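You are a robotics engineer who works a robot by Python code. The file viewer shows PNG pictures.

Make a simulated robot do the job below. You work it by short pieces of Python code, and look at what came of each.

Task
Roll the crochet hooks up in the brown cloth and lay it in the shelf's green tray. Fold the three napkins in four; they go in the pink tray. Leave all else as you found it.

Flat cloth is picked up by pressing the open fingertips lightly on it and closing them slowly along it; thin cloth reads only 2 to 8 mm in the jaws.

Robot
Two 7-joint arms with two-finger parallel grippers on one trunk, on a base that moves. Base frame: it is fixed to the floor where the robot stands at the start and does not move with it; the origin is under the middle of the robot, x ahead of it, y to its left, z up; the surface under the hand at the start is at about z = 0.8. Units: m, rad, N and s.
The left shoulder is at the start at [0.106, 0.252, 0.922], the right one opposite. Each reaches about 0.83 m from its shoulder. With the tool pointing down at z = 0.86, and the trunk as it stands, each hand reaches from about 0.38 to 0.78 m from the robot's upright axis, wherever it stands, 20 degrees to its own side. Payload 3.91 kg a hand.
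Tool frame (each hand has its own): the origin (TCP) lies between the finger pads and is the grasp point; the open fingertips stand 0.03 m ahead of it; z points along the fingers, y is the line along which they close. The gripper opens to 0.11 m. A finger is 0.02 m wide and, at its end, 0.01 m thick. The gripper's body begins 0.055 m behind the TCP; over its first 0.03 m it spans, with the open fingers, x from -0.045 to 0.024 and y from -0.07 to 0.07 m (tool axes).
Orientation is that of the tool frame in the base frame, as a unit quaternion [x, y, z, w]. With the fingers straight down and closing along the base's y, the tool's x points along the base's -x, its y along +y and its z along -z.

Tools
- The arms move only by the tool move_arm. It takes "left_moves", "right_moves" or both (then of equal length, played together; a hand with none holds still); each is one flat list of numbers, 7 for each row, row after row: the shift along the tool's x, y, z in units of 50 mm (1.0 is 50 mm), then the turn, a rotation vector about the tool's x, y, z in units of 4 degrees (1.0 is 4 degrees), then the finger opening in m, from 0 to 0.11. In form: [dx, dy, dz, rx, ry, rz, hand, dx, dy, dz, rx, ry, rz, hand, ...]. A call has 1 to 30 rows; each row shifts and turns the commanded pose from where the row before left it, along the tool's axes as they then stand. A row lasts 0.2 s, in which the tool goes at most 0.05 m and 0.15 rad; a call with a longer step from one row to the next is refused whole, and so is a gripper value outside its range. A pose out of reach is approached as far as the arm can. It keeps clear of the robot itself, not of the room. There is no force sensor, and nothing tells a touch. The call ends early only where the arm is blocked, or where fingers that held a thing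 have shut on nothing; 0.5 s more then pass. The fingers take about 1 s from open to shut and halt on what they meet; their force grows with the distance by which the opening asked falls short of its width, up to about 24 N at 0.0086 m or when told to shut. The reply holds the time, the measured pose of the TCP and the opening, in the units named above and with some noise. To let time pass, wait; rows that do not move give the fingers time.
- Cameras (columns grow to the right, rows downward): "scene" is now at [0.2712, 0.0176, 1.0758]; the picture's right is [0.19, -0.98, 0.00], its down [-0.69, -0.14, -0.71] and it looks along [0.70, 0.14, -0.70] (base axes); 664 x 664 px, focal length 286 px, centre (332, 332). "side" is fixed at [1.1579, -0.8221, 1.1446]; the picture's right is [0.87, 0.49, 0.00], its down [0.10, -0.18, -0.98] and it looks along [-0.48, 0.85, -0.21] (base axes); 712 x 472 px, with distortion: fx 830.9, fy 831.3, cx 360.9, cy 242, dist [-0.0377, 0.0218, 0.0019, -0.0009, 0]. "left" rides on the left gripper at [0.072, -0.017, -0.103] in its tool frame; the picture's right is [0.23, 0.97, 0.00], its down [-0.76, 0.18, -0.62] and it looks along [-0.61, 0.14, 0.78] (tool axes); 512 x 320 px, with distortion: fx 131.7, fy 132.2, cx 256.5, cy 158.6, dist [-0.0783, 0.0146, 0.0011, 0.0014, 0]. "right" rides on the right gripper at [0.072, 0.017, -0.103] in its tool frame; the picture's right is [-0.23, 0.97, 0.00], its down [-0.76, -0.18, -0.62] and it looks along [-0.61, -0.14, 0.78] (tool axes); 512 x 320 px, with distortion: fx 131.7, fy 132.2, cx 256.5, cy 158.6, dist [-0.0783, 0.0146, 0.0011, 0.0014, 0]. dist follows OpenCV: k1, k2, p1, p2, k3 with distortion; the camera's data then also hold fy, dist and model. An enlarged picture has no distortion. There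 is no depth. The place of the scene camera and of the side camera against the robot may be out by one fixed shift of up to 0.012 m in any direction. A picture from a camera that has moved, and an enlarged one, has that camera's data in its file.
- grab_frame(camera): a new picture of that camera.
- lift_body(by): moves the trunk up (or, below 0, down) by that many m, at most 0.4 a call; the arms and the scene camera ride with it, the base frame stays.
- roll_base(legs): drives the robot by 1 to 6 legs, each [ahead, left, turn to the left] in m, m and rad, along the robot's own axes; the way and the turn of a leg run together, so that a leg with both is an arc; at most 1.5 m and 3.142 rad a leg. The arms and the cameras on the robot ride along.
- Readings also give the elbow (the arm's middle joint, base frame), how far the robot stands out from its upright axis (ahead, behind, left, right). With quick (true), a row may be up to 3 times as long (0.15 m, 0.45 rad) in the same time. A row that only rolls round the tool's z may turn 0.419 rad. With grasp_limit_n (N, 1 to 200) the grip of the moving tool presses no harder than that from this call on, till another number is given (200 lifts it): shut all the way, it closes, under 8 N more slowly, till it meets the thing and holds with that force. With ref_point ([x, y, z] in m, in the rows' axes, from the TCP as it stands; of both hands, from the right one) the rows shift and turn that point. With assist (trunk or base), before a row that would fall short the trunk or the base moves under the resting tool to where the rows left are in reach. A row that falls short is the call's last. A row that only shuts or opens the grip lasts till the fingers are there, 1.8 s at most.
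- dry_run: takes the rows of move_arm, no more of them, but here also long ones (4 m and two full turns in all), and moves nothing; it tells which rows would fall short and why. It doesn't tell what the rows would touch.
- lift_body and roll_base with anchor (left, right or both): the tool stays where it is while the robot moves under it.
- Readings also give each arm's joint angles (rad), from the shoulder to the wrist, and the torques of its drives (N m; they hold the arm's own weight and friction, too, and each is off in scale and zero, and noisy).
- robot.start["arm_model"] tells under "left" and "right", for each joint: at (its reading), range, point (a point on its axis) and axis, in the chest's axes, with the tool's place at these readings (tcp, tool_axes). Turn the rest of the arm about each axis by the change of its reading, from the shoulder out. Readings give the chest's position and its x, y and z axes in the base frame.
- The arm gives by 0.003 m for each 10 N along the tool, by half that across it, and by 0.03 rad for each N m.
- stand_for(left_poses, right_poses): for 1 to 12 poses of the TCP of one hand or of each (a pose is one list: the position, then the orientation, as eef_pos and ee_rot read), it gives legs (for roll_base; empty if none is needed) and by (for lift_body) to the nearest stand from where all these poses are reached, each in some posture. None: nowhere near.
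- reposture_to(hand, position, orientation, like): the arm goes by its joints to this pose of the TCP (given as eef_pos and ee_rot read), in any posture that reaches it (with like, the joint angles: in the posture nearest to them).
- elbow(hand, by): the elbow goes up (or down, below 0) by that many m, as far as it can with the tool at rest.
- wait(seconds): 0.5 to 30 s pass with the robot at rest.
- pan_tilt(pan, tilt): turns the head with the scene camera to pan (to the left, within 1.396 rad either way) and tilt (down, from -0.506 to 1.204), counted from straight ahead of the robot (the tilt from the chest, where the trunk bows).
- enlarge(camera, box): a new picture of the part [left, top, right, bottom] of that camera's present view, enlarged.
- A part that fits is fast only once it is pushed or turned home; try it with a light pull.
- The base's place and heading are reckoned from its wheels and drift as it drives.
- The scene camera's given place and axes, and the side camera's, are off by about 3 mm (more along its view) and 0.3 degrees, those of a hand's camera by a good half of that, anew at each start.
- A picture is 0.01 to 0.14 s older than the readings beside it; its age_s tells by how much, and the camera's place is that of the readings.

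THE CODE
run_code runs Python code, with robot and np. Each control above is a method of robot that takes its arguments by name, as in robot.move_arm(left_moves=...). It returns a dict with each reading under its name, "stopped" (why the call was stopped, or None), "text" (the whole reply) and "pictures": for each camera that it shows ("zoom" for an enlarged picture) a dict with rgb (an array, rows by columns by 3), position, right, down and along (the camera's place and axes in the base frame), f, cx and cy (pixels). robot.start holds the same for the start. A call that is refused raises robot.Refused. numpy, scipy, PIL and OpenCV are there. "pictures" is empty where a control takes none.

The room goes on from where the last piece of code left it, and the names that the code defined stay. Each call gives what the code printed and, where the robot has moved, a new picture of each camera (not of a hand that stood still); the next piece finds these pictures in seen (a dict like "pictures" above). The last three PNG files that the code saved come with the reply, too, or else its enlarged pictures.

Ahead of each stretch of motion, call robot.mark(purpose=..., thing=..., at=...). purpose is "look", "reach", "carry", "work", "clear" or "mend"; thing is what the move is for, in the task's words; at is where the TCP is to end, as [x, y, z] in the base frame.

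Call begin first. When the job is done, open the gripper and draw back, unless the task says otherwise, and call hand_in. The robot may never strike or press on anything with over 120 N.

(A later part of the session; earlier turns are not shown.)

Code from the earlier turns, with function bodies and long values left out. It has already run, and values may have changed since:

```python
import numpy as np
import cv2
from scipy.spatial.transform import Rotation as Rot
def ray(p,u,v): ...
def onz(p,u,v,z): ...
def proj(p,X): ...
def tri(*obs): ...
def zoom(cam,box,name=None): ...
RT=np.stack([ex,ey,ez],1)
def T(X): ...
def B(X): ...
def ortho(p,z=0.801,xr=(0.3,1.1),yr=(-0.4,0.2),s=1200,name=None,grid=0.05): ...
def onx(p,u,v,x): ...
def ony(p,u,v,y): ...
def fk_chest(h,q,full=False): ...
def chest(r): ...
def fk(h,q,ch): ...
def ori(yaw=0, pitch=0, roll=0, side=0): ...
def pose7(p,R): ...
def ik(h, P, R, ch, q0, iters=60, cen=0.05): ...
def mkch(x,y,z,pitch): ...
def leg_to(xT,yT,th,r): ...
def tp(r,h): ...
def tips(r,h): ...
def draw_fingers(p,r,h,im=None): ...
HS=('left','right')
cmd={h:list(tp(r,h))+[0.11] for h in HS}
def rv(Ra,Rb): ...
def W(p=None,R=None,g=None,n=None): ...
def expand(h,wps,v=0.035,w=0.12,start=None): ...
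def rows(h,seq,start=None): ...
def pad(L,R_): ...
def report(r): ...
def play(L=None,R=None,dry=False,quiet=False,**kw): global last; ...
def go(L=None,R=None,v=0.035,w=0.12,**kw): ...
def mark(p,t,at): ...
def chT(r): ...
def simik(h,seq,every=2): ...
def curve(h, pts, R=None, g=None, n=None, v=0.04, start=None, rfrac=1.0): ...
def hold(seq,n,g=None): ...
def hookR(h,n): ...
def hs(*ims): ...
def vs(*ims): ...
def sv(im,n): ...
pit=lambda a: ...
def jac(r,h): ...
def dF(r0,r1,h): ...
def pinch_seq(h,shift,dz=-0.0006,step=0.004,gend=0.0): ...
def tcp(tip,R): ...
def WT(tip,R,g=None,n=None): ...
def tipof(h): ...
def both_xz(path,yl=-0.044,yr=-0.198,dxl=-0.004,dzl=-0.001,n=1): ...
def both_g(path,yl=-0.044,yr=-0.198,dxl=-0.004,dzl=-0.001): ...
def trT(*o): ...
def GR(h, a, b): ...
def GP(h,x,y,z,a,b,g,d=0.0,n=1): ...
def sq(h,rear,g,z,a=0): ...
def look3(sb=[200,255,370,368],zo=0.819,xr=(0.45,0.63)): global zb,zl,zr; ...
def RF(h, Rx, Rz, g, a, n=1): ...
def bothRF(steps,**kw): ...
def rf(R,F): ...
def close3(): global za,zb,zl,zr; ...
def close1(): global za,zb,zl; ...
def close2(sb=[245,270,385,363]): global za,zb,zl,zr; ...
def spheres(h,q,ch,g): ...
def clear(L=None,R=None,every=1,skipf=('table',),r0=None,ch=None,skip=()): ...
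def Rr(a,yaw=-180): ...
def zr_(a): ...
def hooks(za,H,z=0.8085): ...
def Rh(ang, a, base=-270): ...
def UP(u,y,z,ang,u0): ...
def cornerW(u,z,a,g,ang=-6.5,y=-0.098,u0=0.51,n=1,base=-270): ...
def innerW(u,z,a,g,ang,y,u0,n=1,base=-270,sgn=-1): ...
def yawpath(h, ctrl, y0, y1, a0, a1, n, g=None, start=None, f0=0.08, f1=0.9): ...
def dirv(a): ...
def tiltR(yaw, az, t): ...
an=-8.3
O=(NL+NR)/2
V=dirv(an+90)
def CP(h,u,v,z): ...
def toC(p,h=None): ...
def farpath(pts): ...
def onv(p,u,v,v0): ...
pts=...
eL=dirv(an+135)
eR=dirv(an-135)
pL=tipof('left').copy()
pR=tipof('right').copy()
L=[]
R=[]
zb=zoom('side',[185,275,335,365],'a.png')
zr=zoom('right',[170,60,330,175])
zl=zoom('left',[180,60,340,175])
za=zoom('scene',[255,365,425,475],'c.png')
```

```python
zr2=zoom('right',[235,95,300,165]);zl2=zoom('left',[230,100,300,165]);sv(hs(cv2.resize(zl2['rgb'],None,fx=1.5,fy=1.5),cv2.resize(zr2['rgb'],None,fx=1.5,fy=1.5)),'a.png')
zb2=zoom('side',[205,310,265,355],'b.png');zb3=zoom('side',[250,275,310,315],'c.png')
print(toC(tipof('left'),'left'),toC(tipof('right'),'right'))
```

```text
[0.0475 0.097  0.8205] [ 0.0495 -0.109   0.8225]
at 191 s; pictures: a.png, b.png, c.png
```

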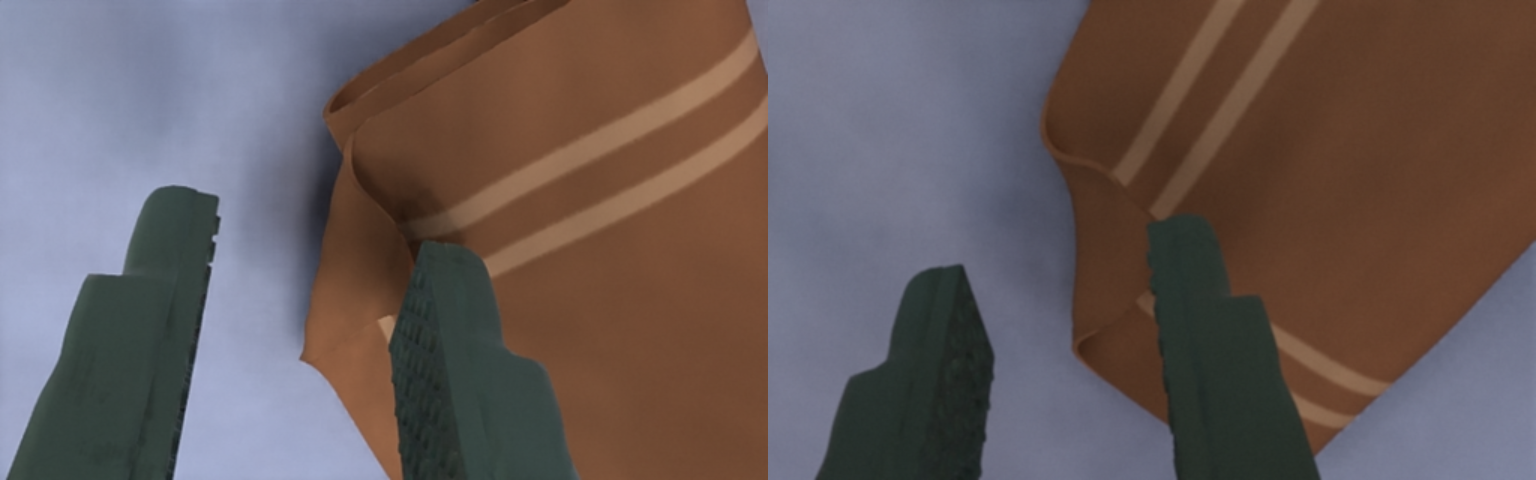

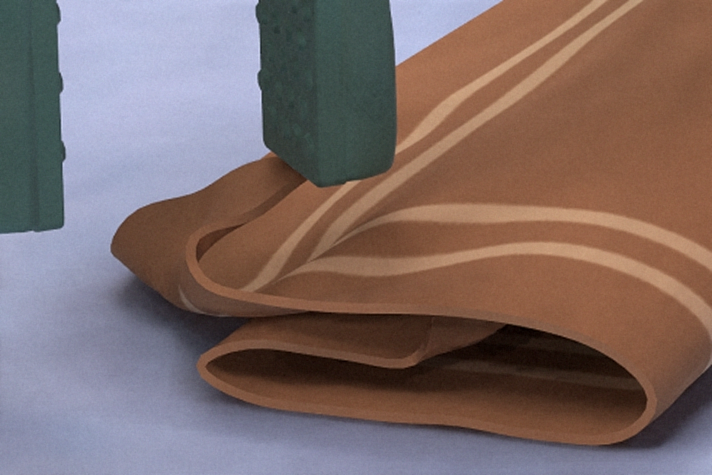

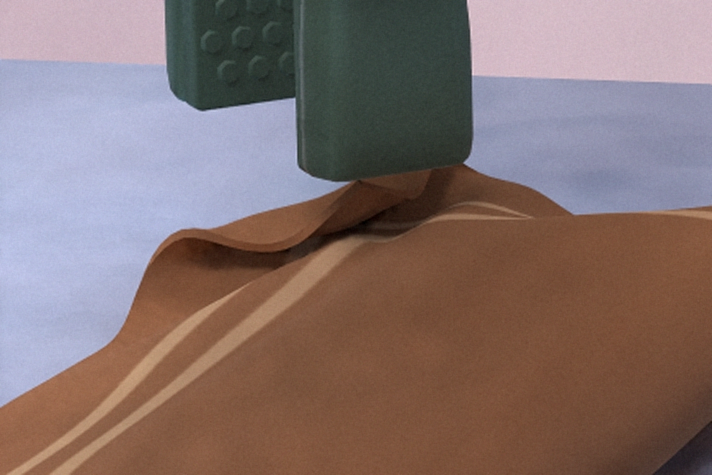

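```python
pL=tipof('left').copy();pR=tipof('right').copy();RLc=cmd['left'][1];RRc=cmd['right'][1]
sw=[(-0.003,0.003),(-0.009,0.002),(-0.009,-0.0035),(-0.001,-0.0045),(0.009,-0.0045),(0.019,-0.006),(0.028,-0.011),(0.037,-0.015),(0.046,-0.015)]
L=expand('left',[WT(pL+d*eL+[0,0,dz],RLc,n=1) for d,dz in sw]);R=expand('right',[WT(pR+d*eR+[0,0,dz],RRc,n=1) for d,dz in sw])
def GRc(h,a,b,ang): return Rot.from_euler('z',ang,degrees=True).as_matrix()@GR(h,a,b)
RLd=GRc('left',0,9,an);RRd=GRc('right',0,9,an)
n1=len(L)
L+=curve('left',[tcp(CP('left',0.005,0.135,0.85),RLd),tcp(CP('left',0.072,0.048,0.86),RLd),tcp(CP('left',0.074,0.048,0.829),RLd)],R=RLd,g=0.008,n=8,start=L[-1])
R+=curve('right',[tcp(CP('right',0.005,-0.145,0.85),RRd),tcp(CP('right',0.072,-0.06,0.86),RRd),tcp(CP('right',0.074,-0.06,0.829),RRd)],R=RRd,g=0.008,n=8,start=R[-1])
clear(L,R)
```

```text
{'arms': (np.float64(0.004), 16, 'box', 'cam')} jointmargin {'left': np.float64(0.36), 'right': np.float64(0.22)}
at 191 s; pictures: none, as the robot has not moved
```

```python
RLd=GRc('left',0,12,an);RRd=GRc('right',0,12,an);L=L[:n1];R=R[:n1]
L+=curve('left',[tcp(CP('left',0.005,0.135,0.85),RLd),tcp(CP('left',0.072,0.05,0.86),RLd),tcp(CP('left',0.074,0.05,0.83),RLd)],R=RLd,g=0.012,n=8,start=L[-1])
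R+=curve('right',[tcp(CP('right',0.005,-0.145,0.85),RRd),tcp(CP('right',0.072,-0.061,0.86),RRd),tcp(CP('right',0.074,-0.061,0.83),RRd)],R=RRd,g=0.012,n=8,start=R[-1])
clear(L,R)
mark('work','brown cloth',R[-1][0])
r=play(L,R)
zb=zoom('side',[185,275,335,365],'a.png');zr=zoom('right',[150,20,350,175]);zl=zoom('left',[160,20,360,175]);sv(hs(zl['rgb'],zr['rgb']),'b.png');za=zoom('scene',[255,365,425,475],'c.png')
```

```text
{'arms': (np.float64(0.022), 16, 'box', 'cam')} jointmargin {'left': np.float64(0.36), 'right': np.float64(0.21)}
l P [ 0.5096 -0.0678  0.8594] err [-1.4 -1.3  0.1] rot0.1 g 0.0109 q [ 1.89  0.49 -1.6   1.9   1.45 -1.31 -0.31] elb [0.44 0.27 1.07]
r P [ 0.4925 -0.1858  0.8611] err [-0.1 -1.  -0.2] rot0.1 g 0.0118 q [ 2.29  0.5  -2.08  2.05 -1.58  0.92  0.09] elb [ 0.44 -0.5   1.18]
at 195 s; pictures: scene, right, left, side, a.png, b.png, c.png
```

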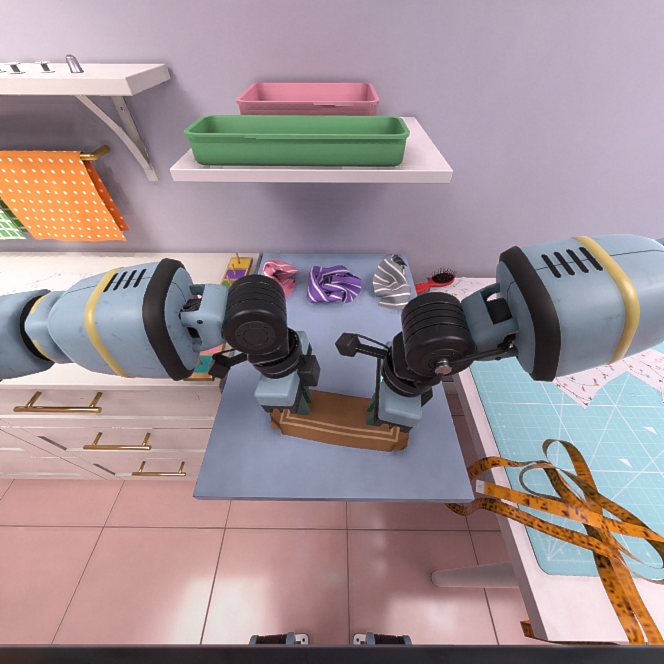

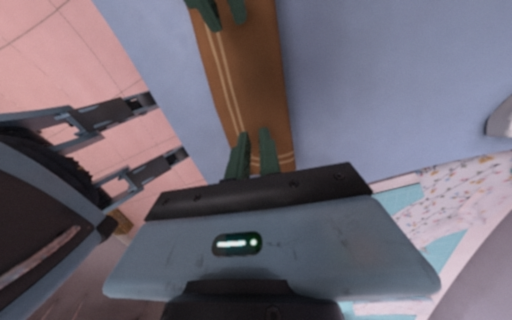

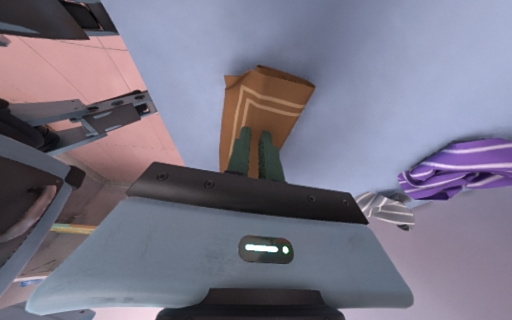

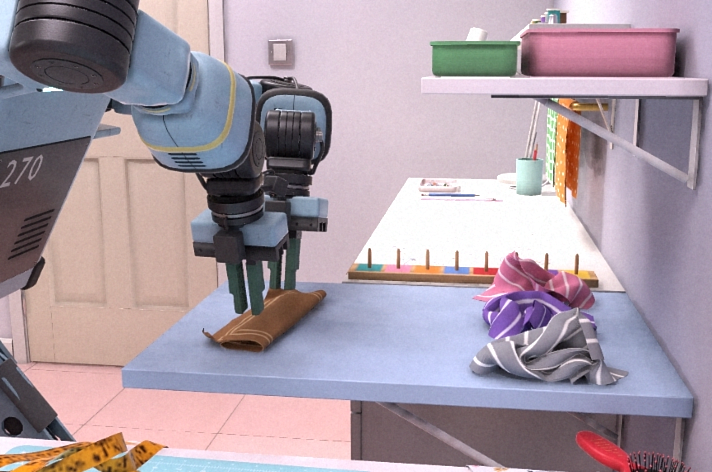

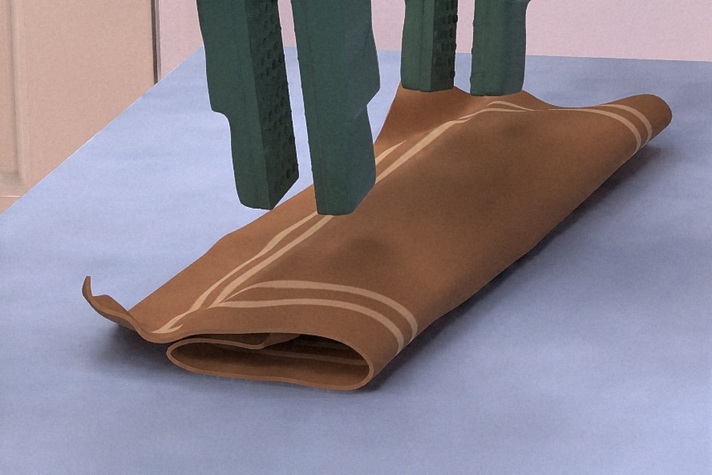

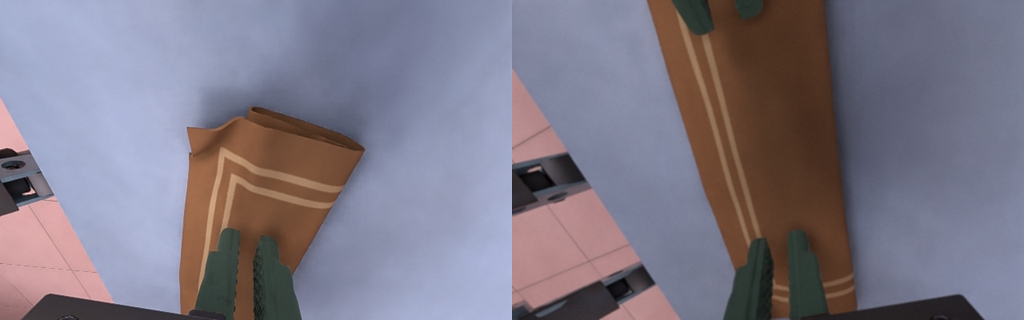

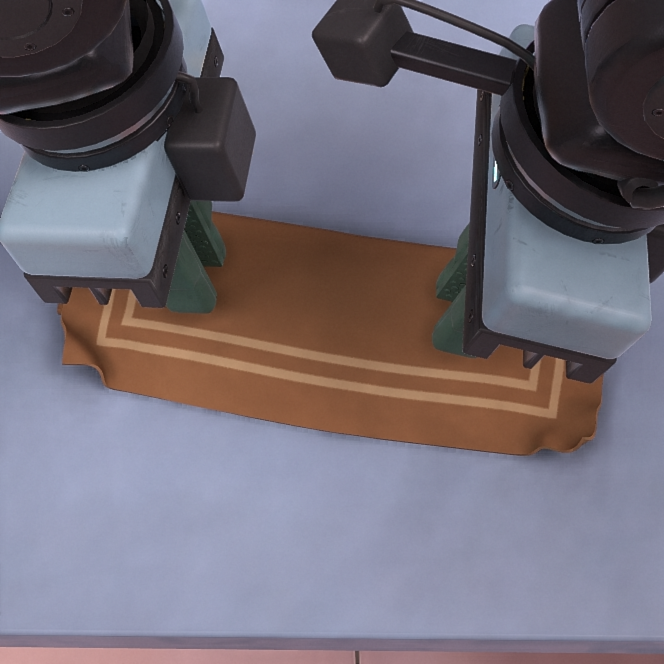

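```python
def drv(path,g=0.0):
    L=[WT(CP('left',u,0.05,z+dl),RLd,g,n=1) for u,z,dl in path];R=[WT(CP('right',u+0.002,-0.061,z),RRd,g,n=1) for u,z,dl in path]
    return L,R
r=go(*drv([(0.074,0.825,0),(0.074,0.821,0),(0.074,0.8185,0),(0.074,0.8168,0)]))
zb=zoom('side',[200,280,335,362],'a.png')
```

```text
l P [ 0.5093 -0.0677  0.8467] err [-1.7 -1.2  0.6] rot0.2 g 0.0 q [ 1.87  0.49 -1.61  1.89  1.43 -1.3  -0.31] elb [0.44 0.27 1.06]
r P [ 0.4941 -0.1856  0.8486] err [-0.5 -0.5  0.5] rot0.1 g 0.0 q [ 2.26  0.49 -2.09  2.03 -1.61  0.91  0.09] elb [ 0.44 -0.5   1.17]
at 196 s; pictures: scene, right, left, side, a.png
```

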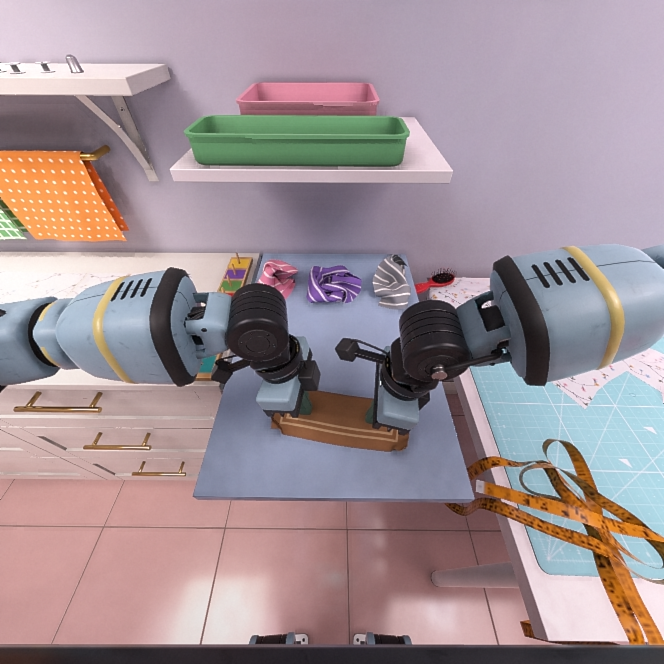

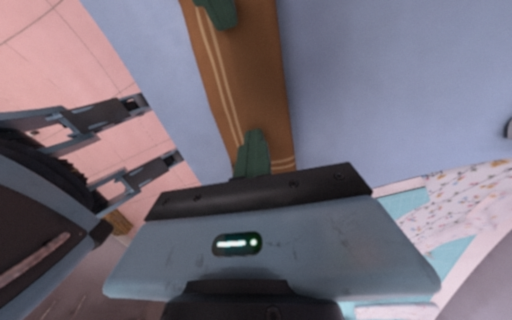

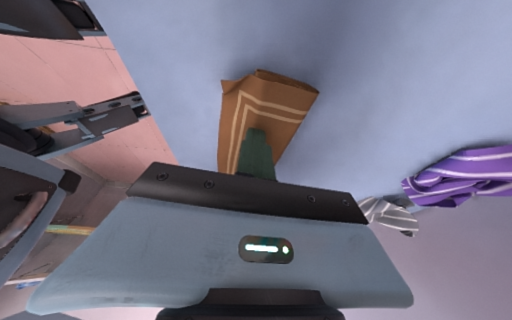

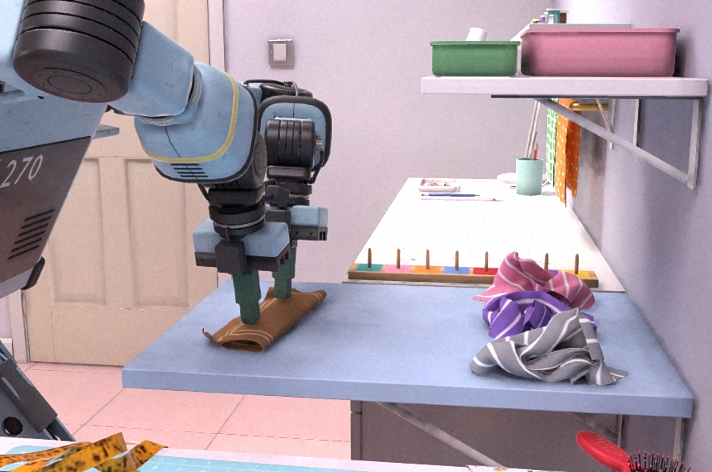

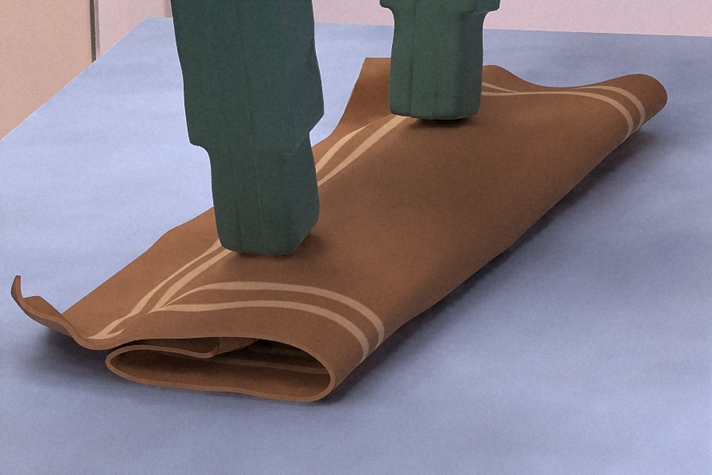

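```python
mark('work','brown cloth',tcp(CP('right',0.124,-0.061,0.815),RRd))
r=go(*drv([(0.074,0.8153,0),(0.077,0.8148,0),(0.083,0.8148,0),(0.090,0.8148,0),(0.097,0.8148,0),(0.102,0.8148,0)]))
zb=zoom('side',[205,280,345,365],'a.png');zl=zoom('left',[200,45,340,150],'b.png');za=zoom('scene',[255,355,425,465],'c.png')
```

```text
l P [ 0.5368 -0.0718  0.8462] err [-1.8 -1.2  2.1] rot0.2 g 0.0 q [ 1.86  0.45 -1.6   1.78  1.45 -1.3  -0.39] elb [0.44 0.26 1.06]
r P [ 0.5215 -0.1892  0.8481] err [-0.8 -0.1  2. ] rot0.2 g 0.0 q [ 2.25  0.49 -2.07  1.94 -1.55  0.92 -0.03] elb [ 0.44 -0.5   1.16]
at 198 s; pictures: scene, right, left, side, a.png, b.png, c.png
```

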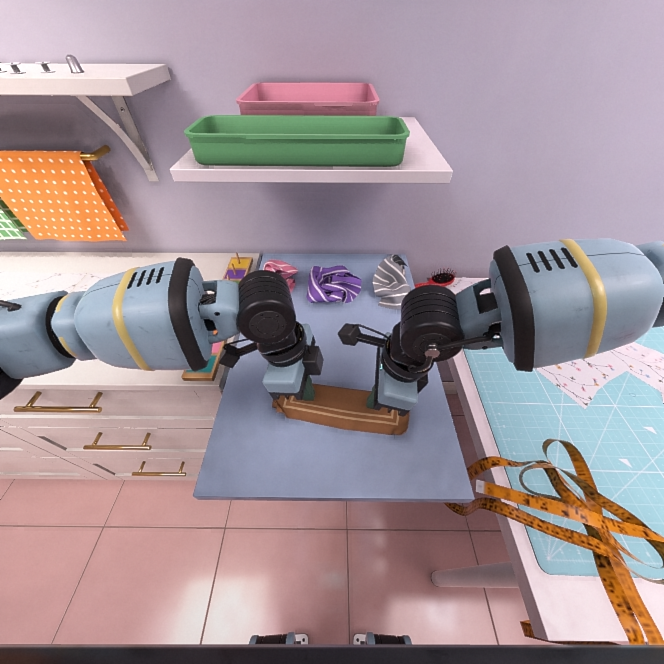

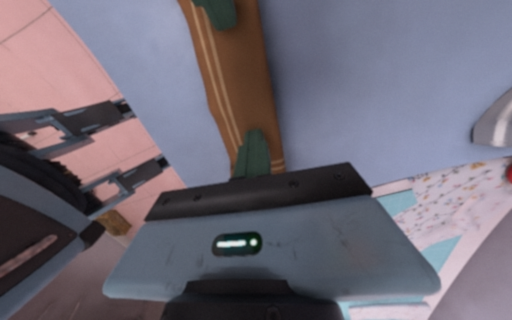

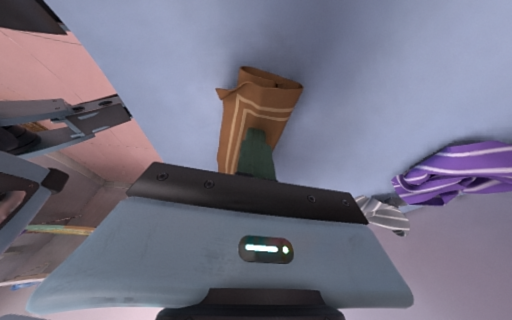

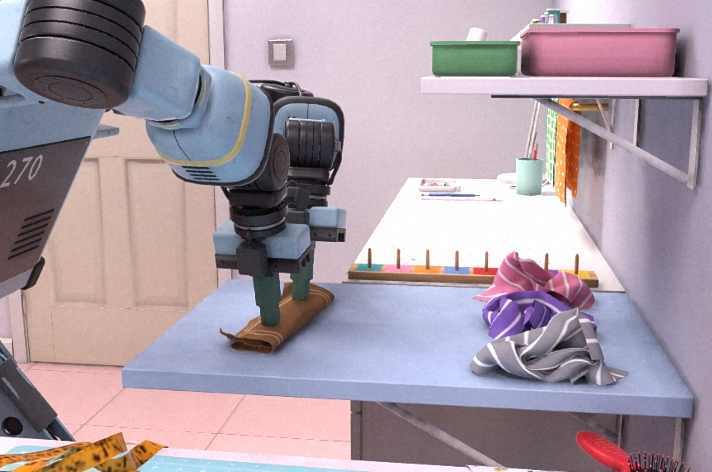

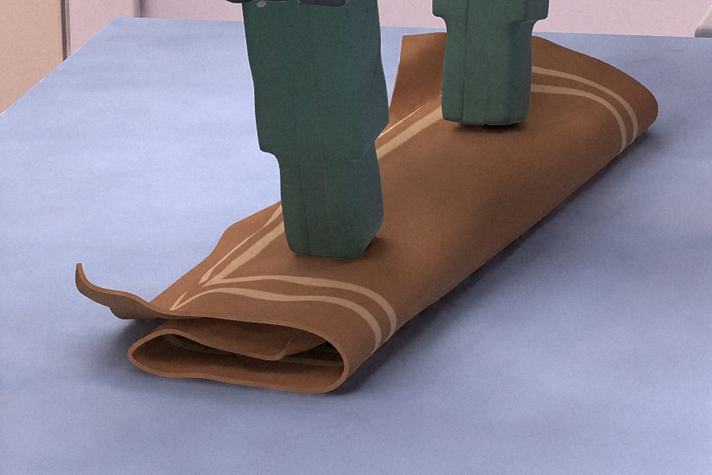

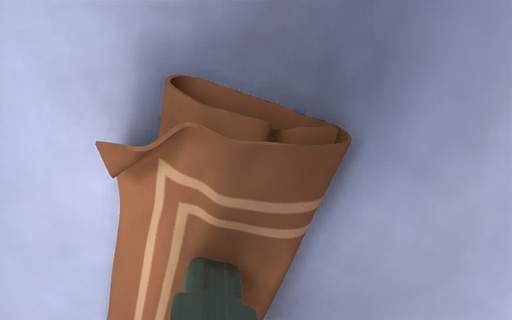

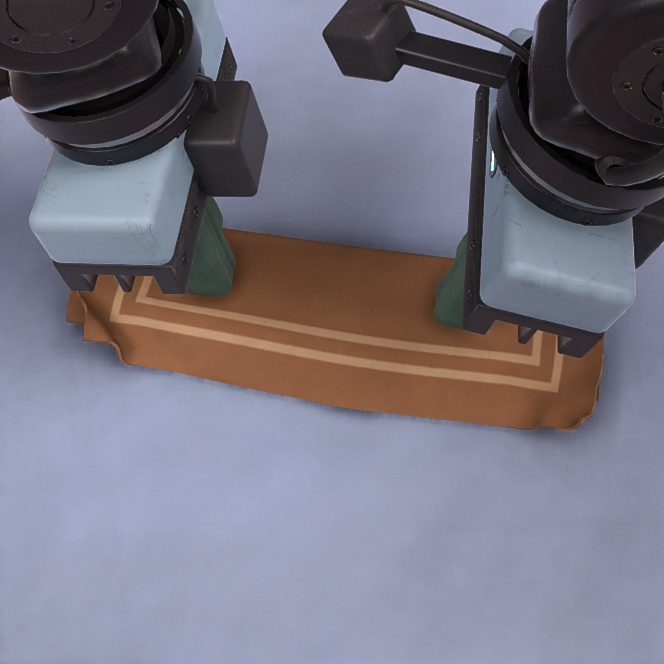

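```python
zb2=zoom('side',[226,322,286,360],'a.png');zl2=zoom('left',[232,58,308,108],'b.png')
for n,(u,v),z in [('front L',(230,229),0.813),('front mid',(340,244),0.812),('front R',(450,258),0.812),('edge mid',(340,403),0.812),('rear L',(66,320),0.808)]:
    print(n,toC(T(onz(za,u,v,z))))
print(onv(zb,128,355,-0.125),onv(zb,349,372,-0.125))
```

```text
front L [0.1297 0.0493 0.813 ]
front mid [ 0.13   -0.0043  0.812 ]
front R [ 0.1303 -0.0569  0.812 ]
edge mid [ 0.0523 -0.0141  0.812 ]
rear L [0.0741 0.1155 0.808 ]
[ 0.0743 -0.125   0.8054] [ 0.1321 -0.125   0.8066]
at 198 s; pictures: a.png, b.png
```

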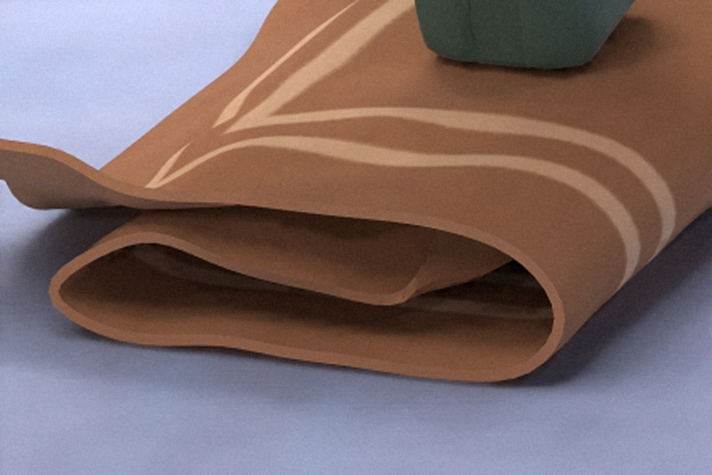

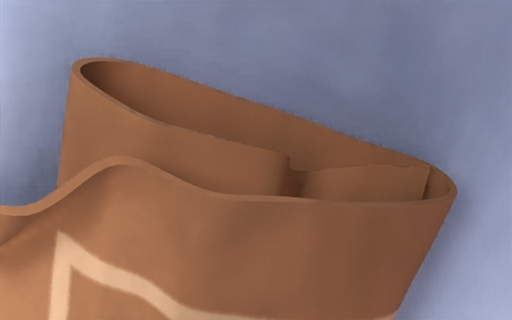

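```python
r=go(*drv([(0.107,0.8148,0),(0.113,0.8148,0),(0.118,0.815,0)]),quiet=True)
uc=0.110
L=[WT(CP('left',u,0.05,z),RLd,g,n=n) for u,z,g,n in [(0.118,0.823,0,1),(0.114,0.828,0.035,2),(uc,0.824,0.063,2)]]
R=[WT(CP('right',u+0.001,-0.061,z),RRd,g,n=n) for u,z,g,n in [(0.119,0.823,0,1),(0.114,0.828,0.035,2),(uc,0.824,0.063,2)]]
mark('reach','brown cloth',tcp(CP('right',uc,-0.061,0.805),RRd))
r=go(L,R)
zb=zoom('side',[210,280,350,365],'a.png');zl=zoom('left',[190,50,340,170]);zr=zoom('right',[170,50,320,170]);sv(hs(zl['rgb'],zr['rgb']),'b.png');za=zoom('scene',[255,345,425,455],'c.png')
```

```text
l P [ 0.5449 -0.0729  0.8534] err [-1.7 -1.1  0.1] rot0.3 g 0.0636 q [ 1.89  0.44 -1.6   1.76  1.48 -1.31 -0.41] elb [0.44 0.25 1.07]
r P [ 0.529  -0.1907  0.8556] err [-0.2 -0.5  0.3] rot0.1 g 0.0633 q [ 2.28  0.49 -2.07  1.92 -1.51  0.92 -0.05] elb [ 0.44 -0.5   1.17]
at 200 s; pictures: scene, right, left, side, a.png, b.png, c.png
```

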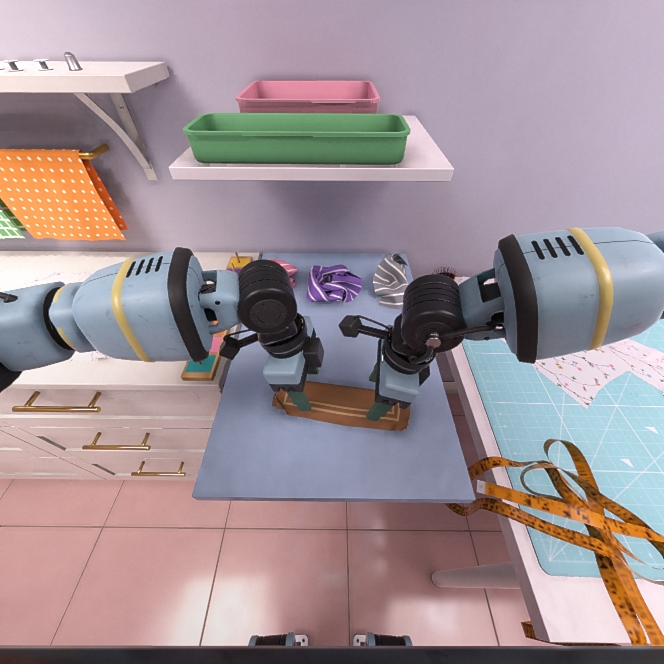

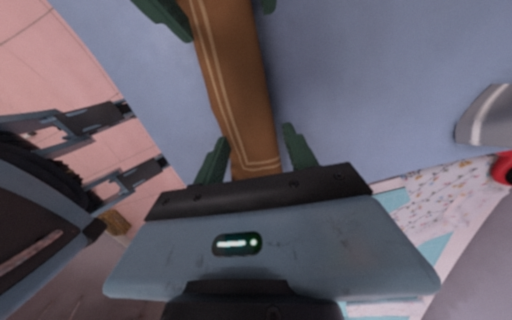

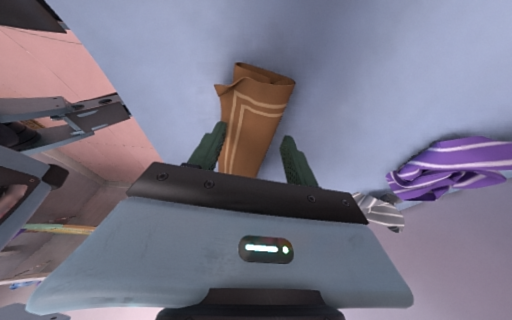

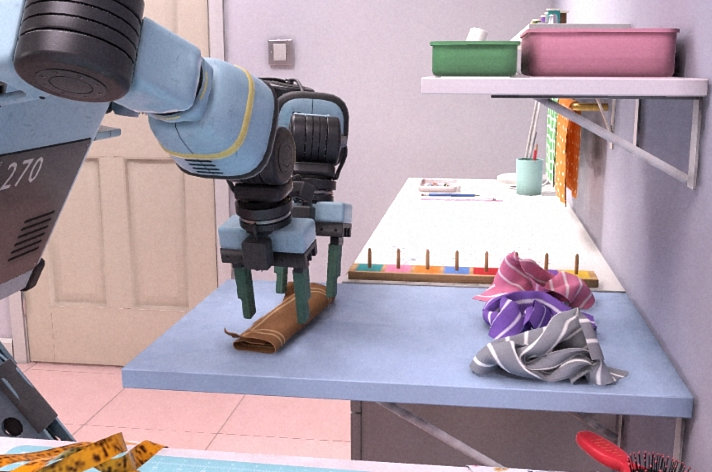

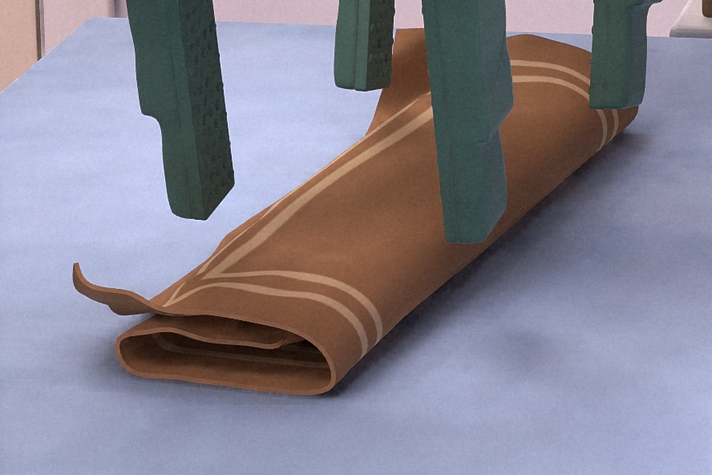

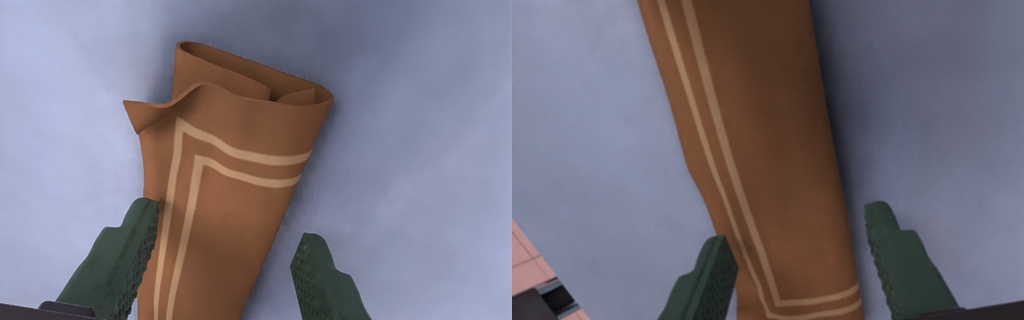

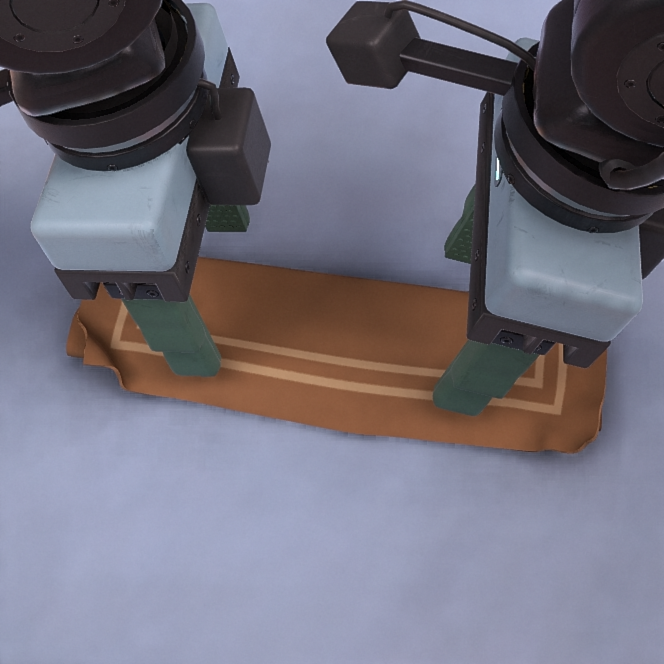

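```python
for n,(u,v),z in [('front L',(215,259),0.813),('front mid',(340,274),0.812),('front R',(460,291),0.812),('edge L',(200,408),0.812),('edge mid',(340,432),0.812),('edge R',(460,445),0.812),('rear L',(66,353),0.808)]:
    print(n,toC(T(onz(za,u,v,z))))
print(onv(zb,115,350,-0.125),onv(zb,337,375,-0.125),onv(zb,200,392,-0.125),onv(zb,250,311,-0.125))
zl2=zoom('left',[226,55,302,110],'b.png');zb2=zoom('side',[228,322,288,360],'a.png')
```

```text
front L [0.133  0.0571 0.813 ]
front mid [ 0.1343 -0.0035  0.812 ]
front R [ 0.1336 -0.0609  0.812 ]
edge L [0.0583 0.0488 0.812 ]
edge mid [ 0.0567 -0.0134  0.812 ]
edge R [ 0.0586 -0.0651  0.812 ]
rear L [0.0768 0.1157 0.808 ]
[ 0.0777 -0.125   0.807 ] [ 0.1356 -0.125   0.8062] [ 0.0998 -0.125   0.7984] [ 0.1135 -0.125   0.8202]
at 200 s; pictures: b.png, a.png
```

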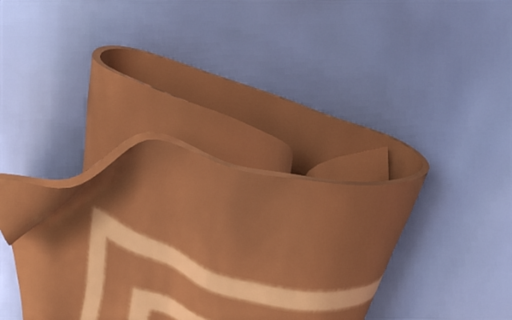

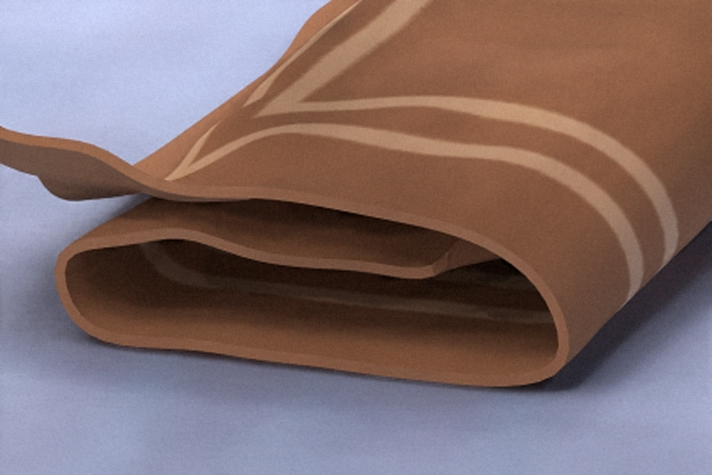

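```python
uc=0.106
def both(path):
    L=[WT(CP('left',u,0.05,z),RLd,g,n=n) for u,z,g,n in path];R=[WT(CP('right',u+0.0005,-0.061,z),RRd,g,n=n) for u,z,g,n in path]
    return L,R
r=go(*both([(uc,0.817,0.063,1),(uc,0.810,0.063,1),(uc,0.8052,0.062,1),(uc,0.8046,0.054,1),(uc,0.8046,0.046,1),(uc,0.8046,0.038,1)]),grasp_limit_n=12)
zb=zoom('side',[215,280,345,362],'a.png');zl=zoom('left',[200,55,330,165]);zr=zoom('right',[170,50,320,170]);sv(hs(zl['rgb'],zr['rgb']),'b.png');za=zoom('scene',[255,345,425,455],'c.png')
```

```text
l P [ 0.5405 -0.0724  0.8341] err [-2.1 -1.2  0.2] rot0.2 g 0.0378 q [ 1.86  0.44 -1.61  1.76  1.45 -1.29 -0.41] elb [0.44 0.26 1.05]
r P [ 0.5242 -0.1901  0.8363] err [-0.6 -0.7  0.4] rot0.1 g 0.0367 q [ 2.24  0.48 -2.09  1.92 -1.56  0.9  -0.03] elb [ 0.44 -0.5   1.16]
at 203 s; pictures: scene, right, left, side, a.png, b.png, c.png
```

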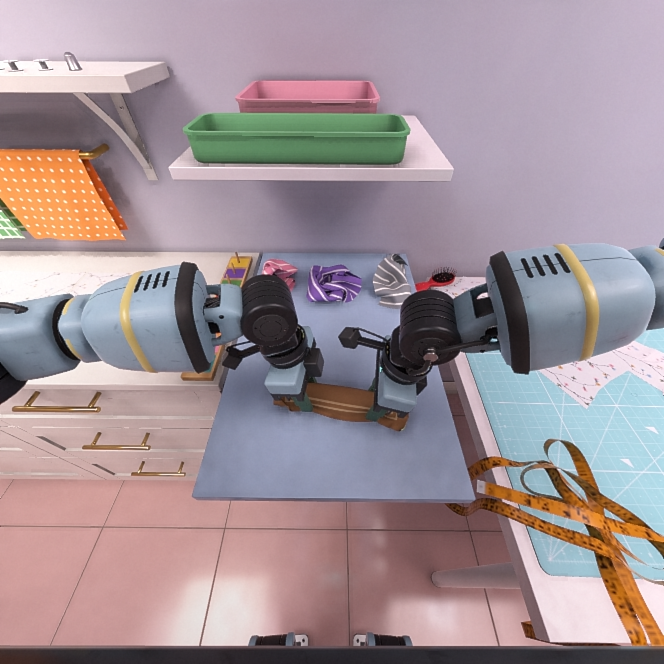

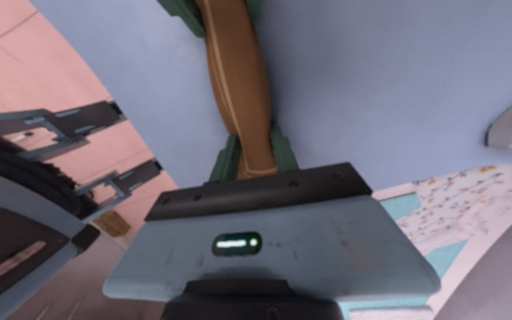

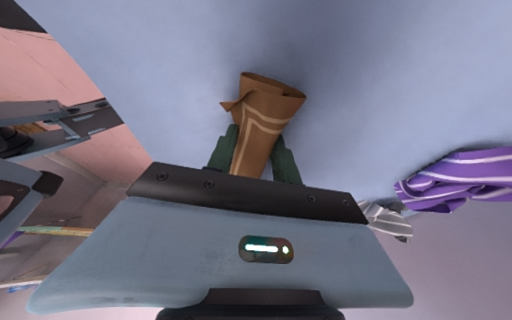

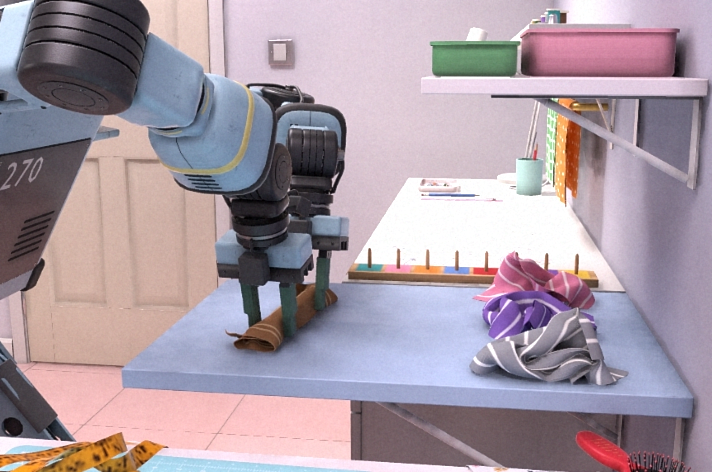

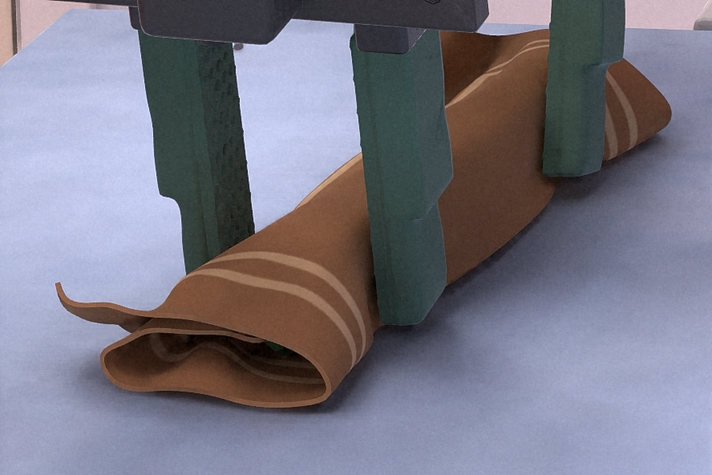

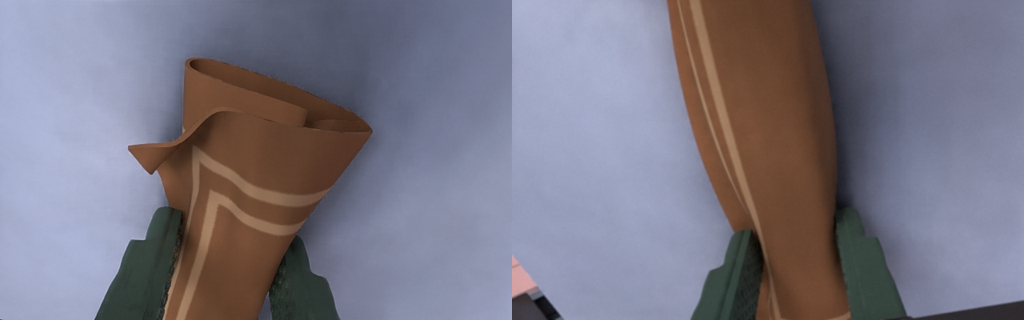

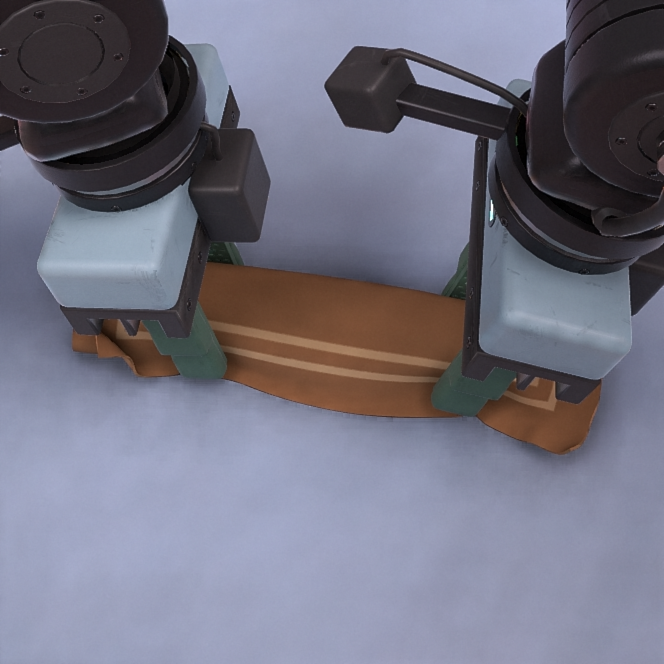

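```python
r=go(*both([(uc,0.8048,0.032,1),(uc,0.805,0.026,1),(uc,0.8052,0.02,1),(uc,0.8054,0.0,2)]),grasp_limit_n=10)
zb=zoom('side',[215,280,345,362],'a.png');zl=zoom('left',[200,55,330,165]);zr=zoom('right',[170,50,320,170]);sv(hs(zl['rgb'],zr['rgb']),'b.png');za=zoom('scene',[255,345,425,455],'c.png')
```

```text
l P [ 0.541  -0.0725  0.8367] err [-1.6 -1.3  2. ] rot0.4 g 0.0176 q [ 1.86  0.44 -1.61  1.75  1.46 -1.29 -0.42] elb [0.44 0.26 1.05]
r P [ 0.5241 -0.1905  0.8375] err [-0.7 -1.1  0.8] rot0.4 g 0.0179 q [ 2.24  0.48 -2.09  1.93 -1.56  0.9  -0.02] elb [ 0.44 -0.5   1.16]
at 206 s; pictures: scene, right, left, side, a.png, b.png, c.png
```

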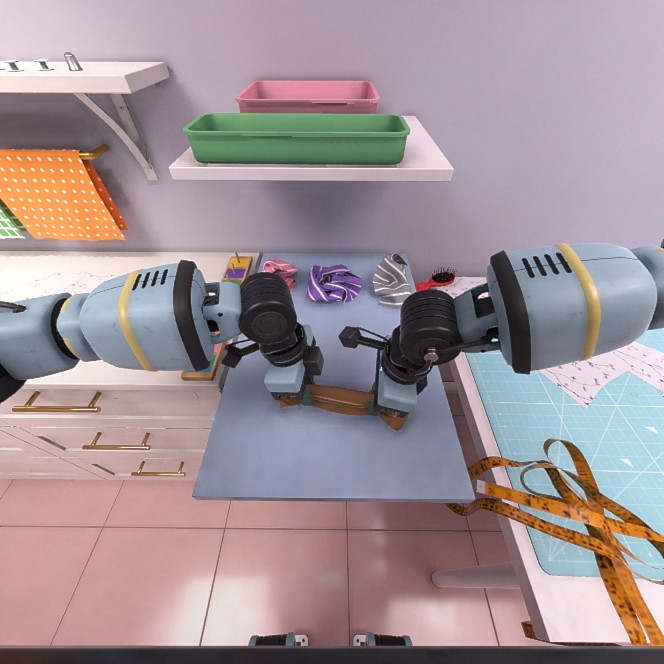

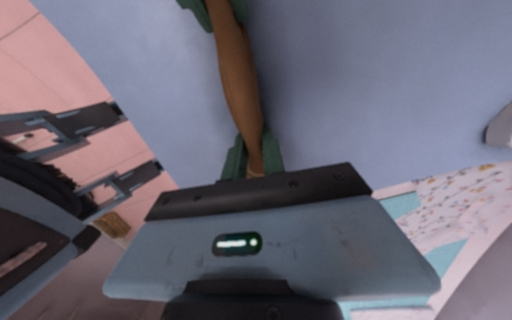

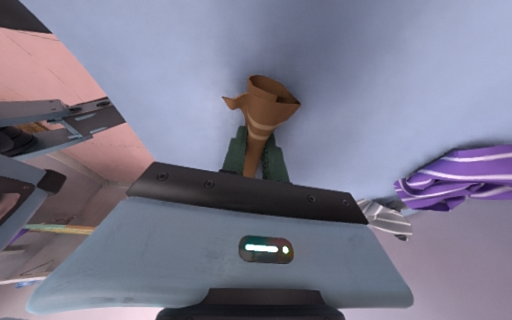

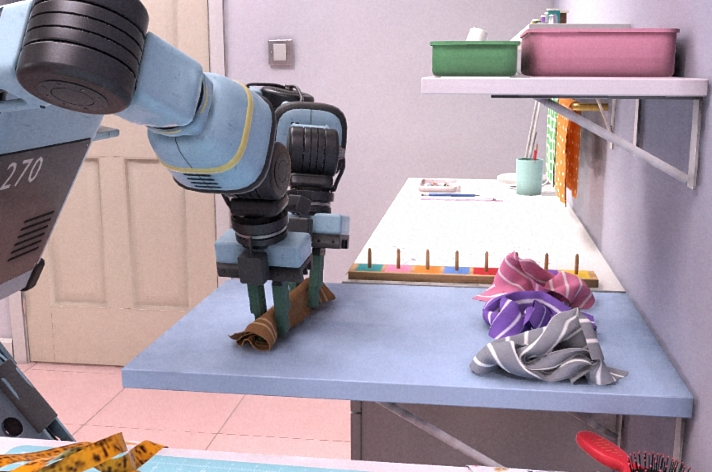

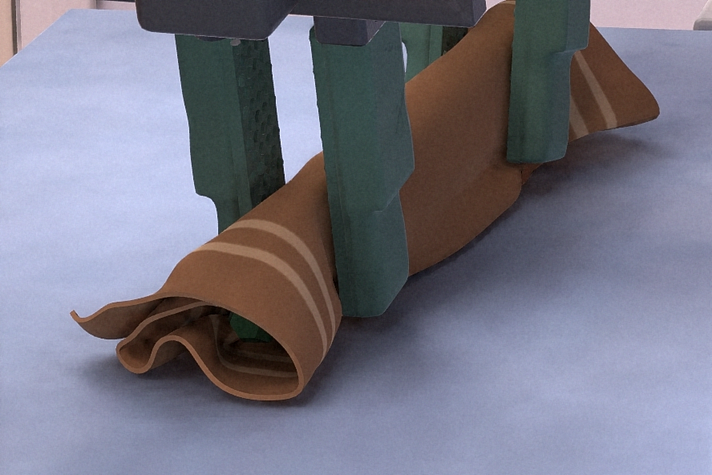

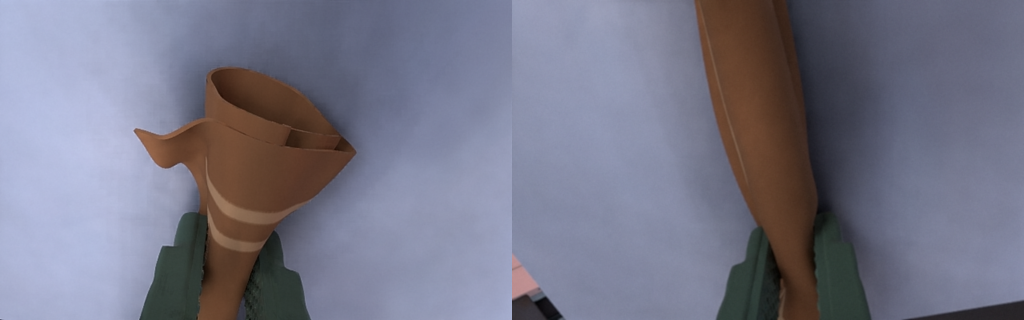

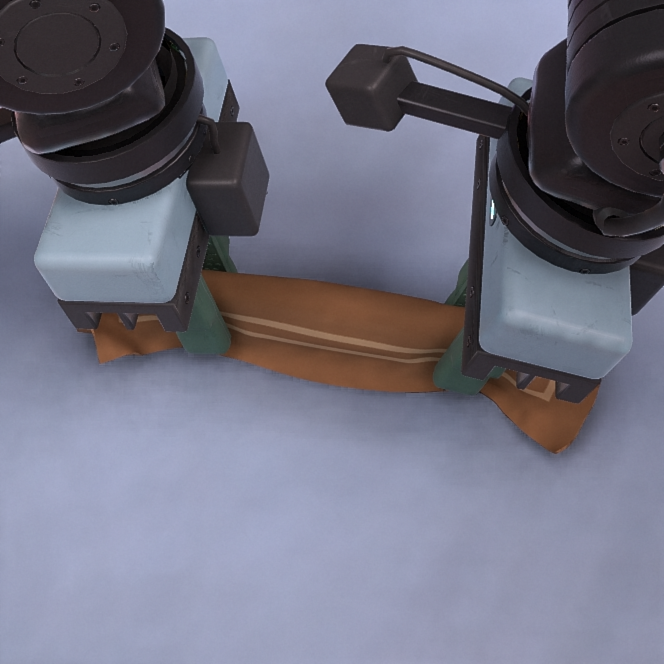

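```python
G0={h:(tipof(h).copy(),cmd[h][1].copy()) for h in HS};C0=(G0['left'][0]+G0['right'][0])/2;print(C0)
def rigid(c,yaw,a,g=None,dl=0):
    M=pit(a)@Rot.from_euler('z',yaw,degrees=True).as_matrix();out=[]
    for h in HS:
        Rm=M@G0[h][1];out.append((tcp(np.array(c)+M@(G0[h][0]-C0),Rm),Rm,cmd[h][2] if g is None else g))
    return out
def bez(pts,n):
    c=curve('left',pts[1:],n=n,start=(np.array(pts[0],float),np.eye(3),0),R=np.eye(3));return [x[0] for x in c]
S=[rigid(C0+[0,0,z],0,0) for z in(0.006,0.018,0.035,0.055)]
mark('carry','brown cloth',[0.76,-0.12,1.17])
r=play([s[0] for s in S],[s[1] for s in S])
zb=zoom('side',[215,235,355,335],'a.png');zl=zoom('left',[190,55,330,175]);zr=zoom('right',[170,30,330,170]);sv(hs(zl['rgb'],zr['rgb']),'b.png');za=zoom('scene',[245,325,435,445],'c.png')
```

```text
[ 0.5337 -0.1303  0.8064]
l P [ 0.5408 -0.0718  0.8899] err [-1.8 -0.6  0.2] rot0.4 g 0.0171 q [ 1.96  0.46 -1.56  1.79  1.55 -1.36 -0.39] elb [0.45 0.26 1.08]
r P [ 0.5245 -0.1906  0.8916] err [-0.3 -1.1 -0.1] rot0.3 g 0.0176 q [ 2.35  0.51 -2.04  1.96 -1.43  0.97 -0.06] elb [ 0.43 -0.5   1.19]
at 207 s; pictures: scene, right, left, side, a.png, b.png, c.png
```

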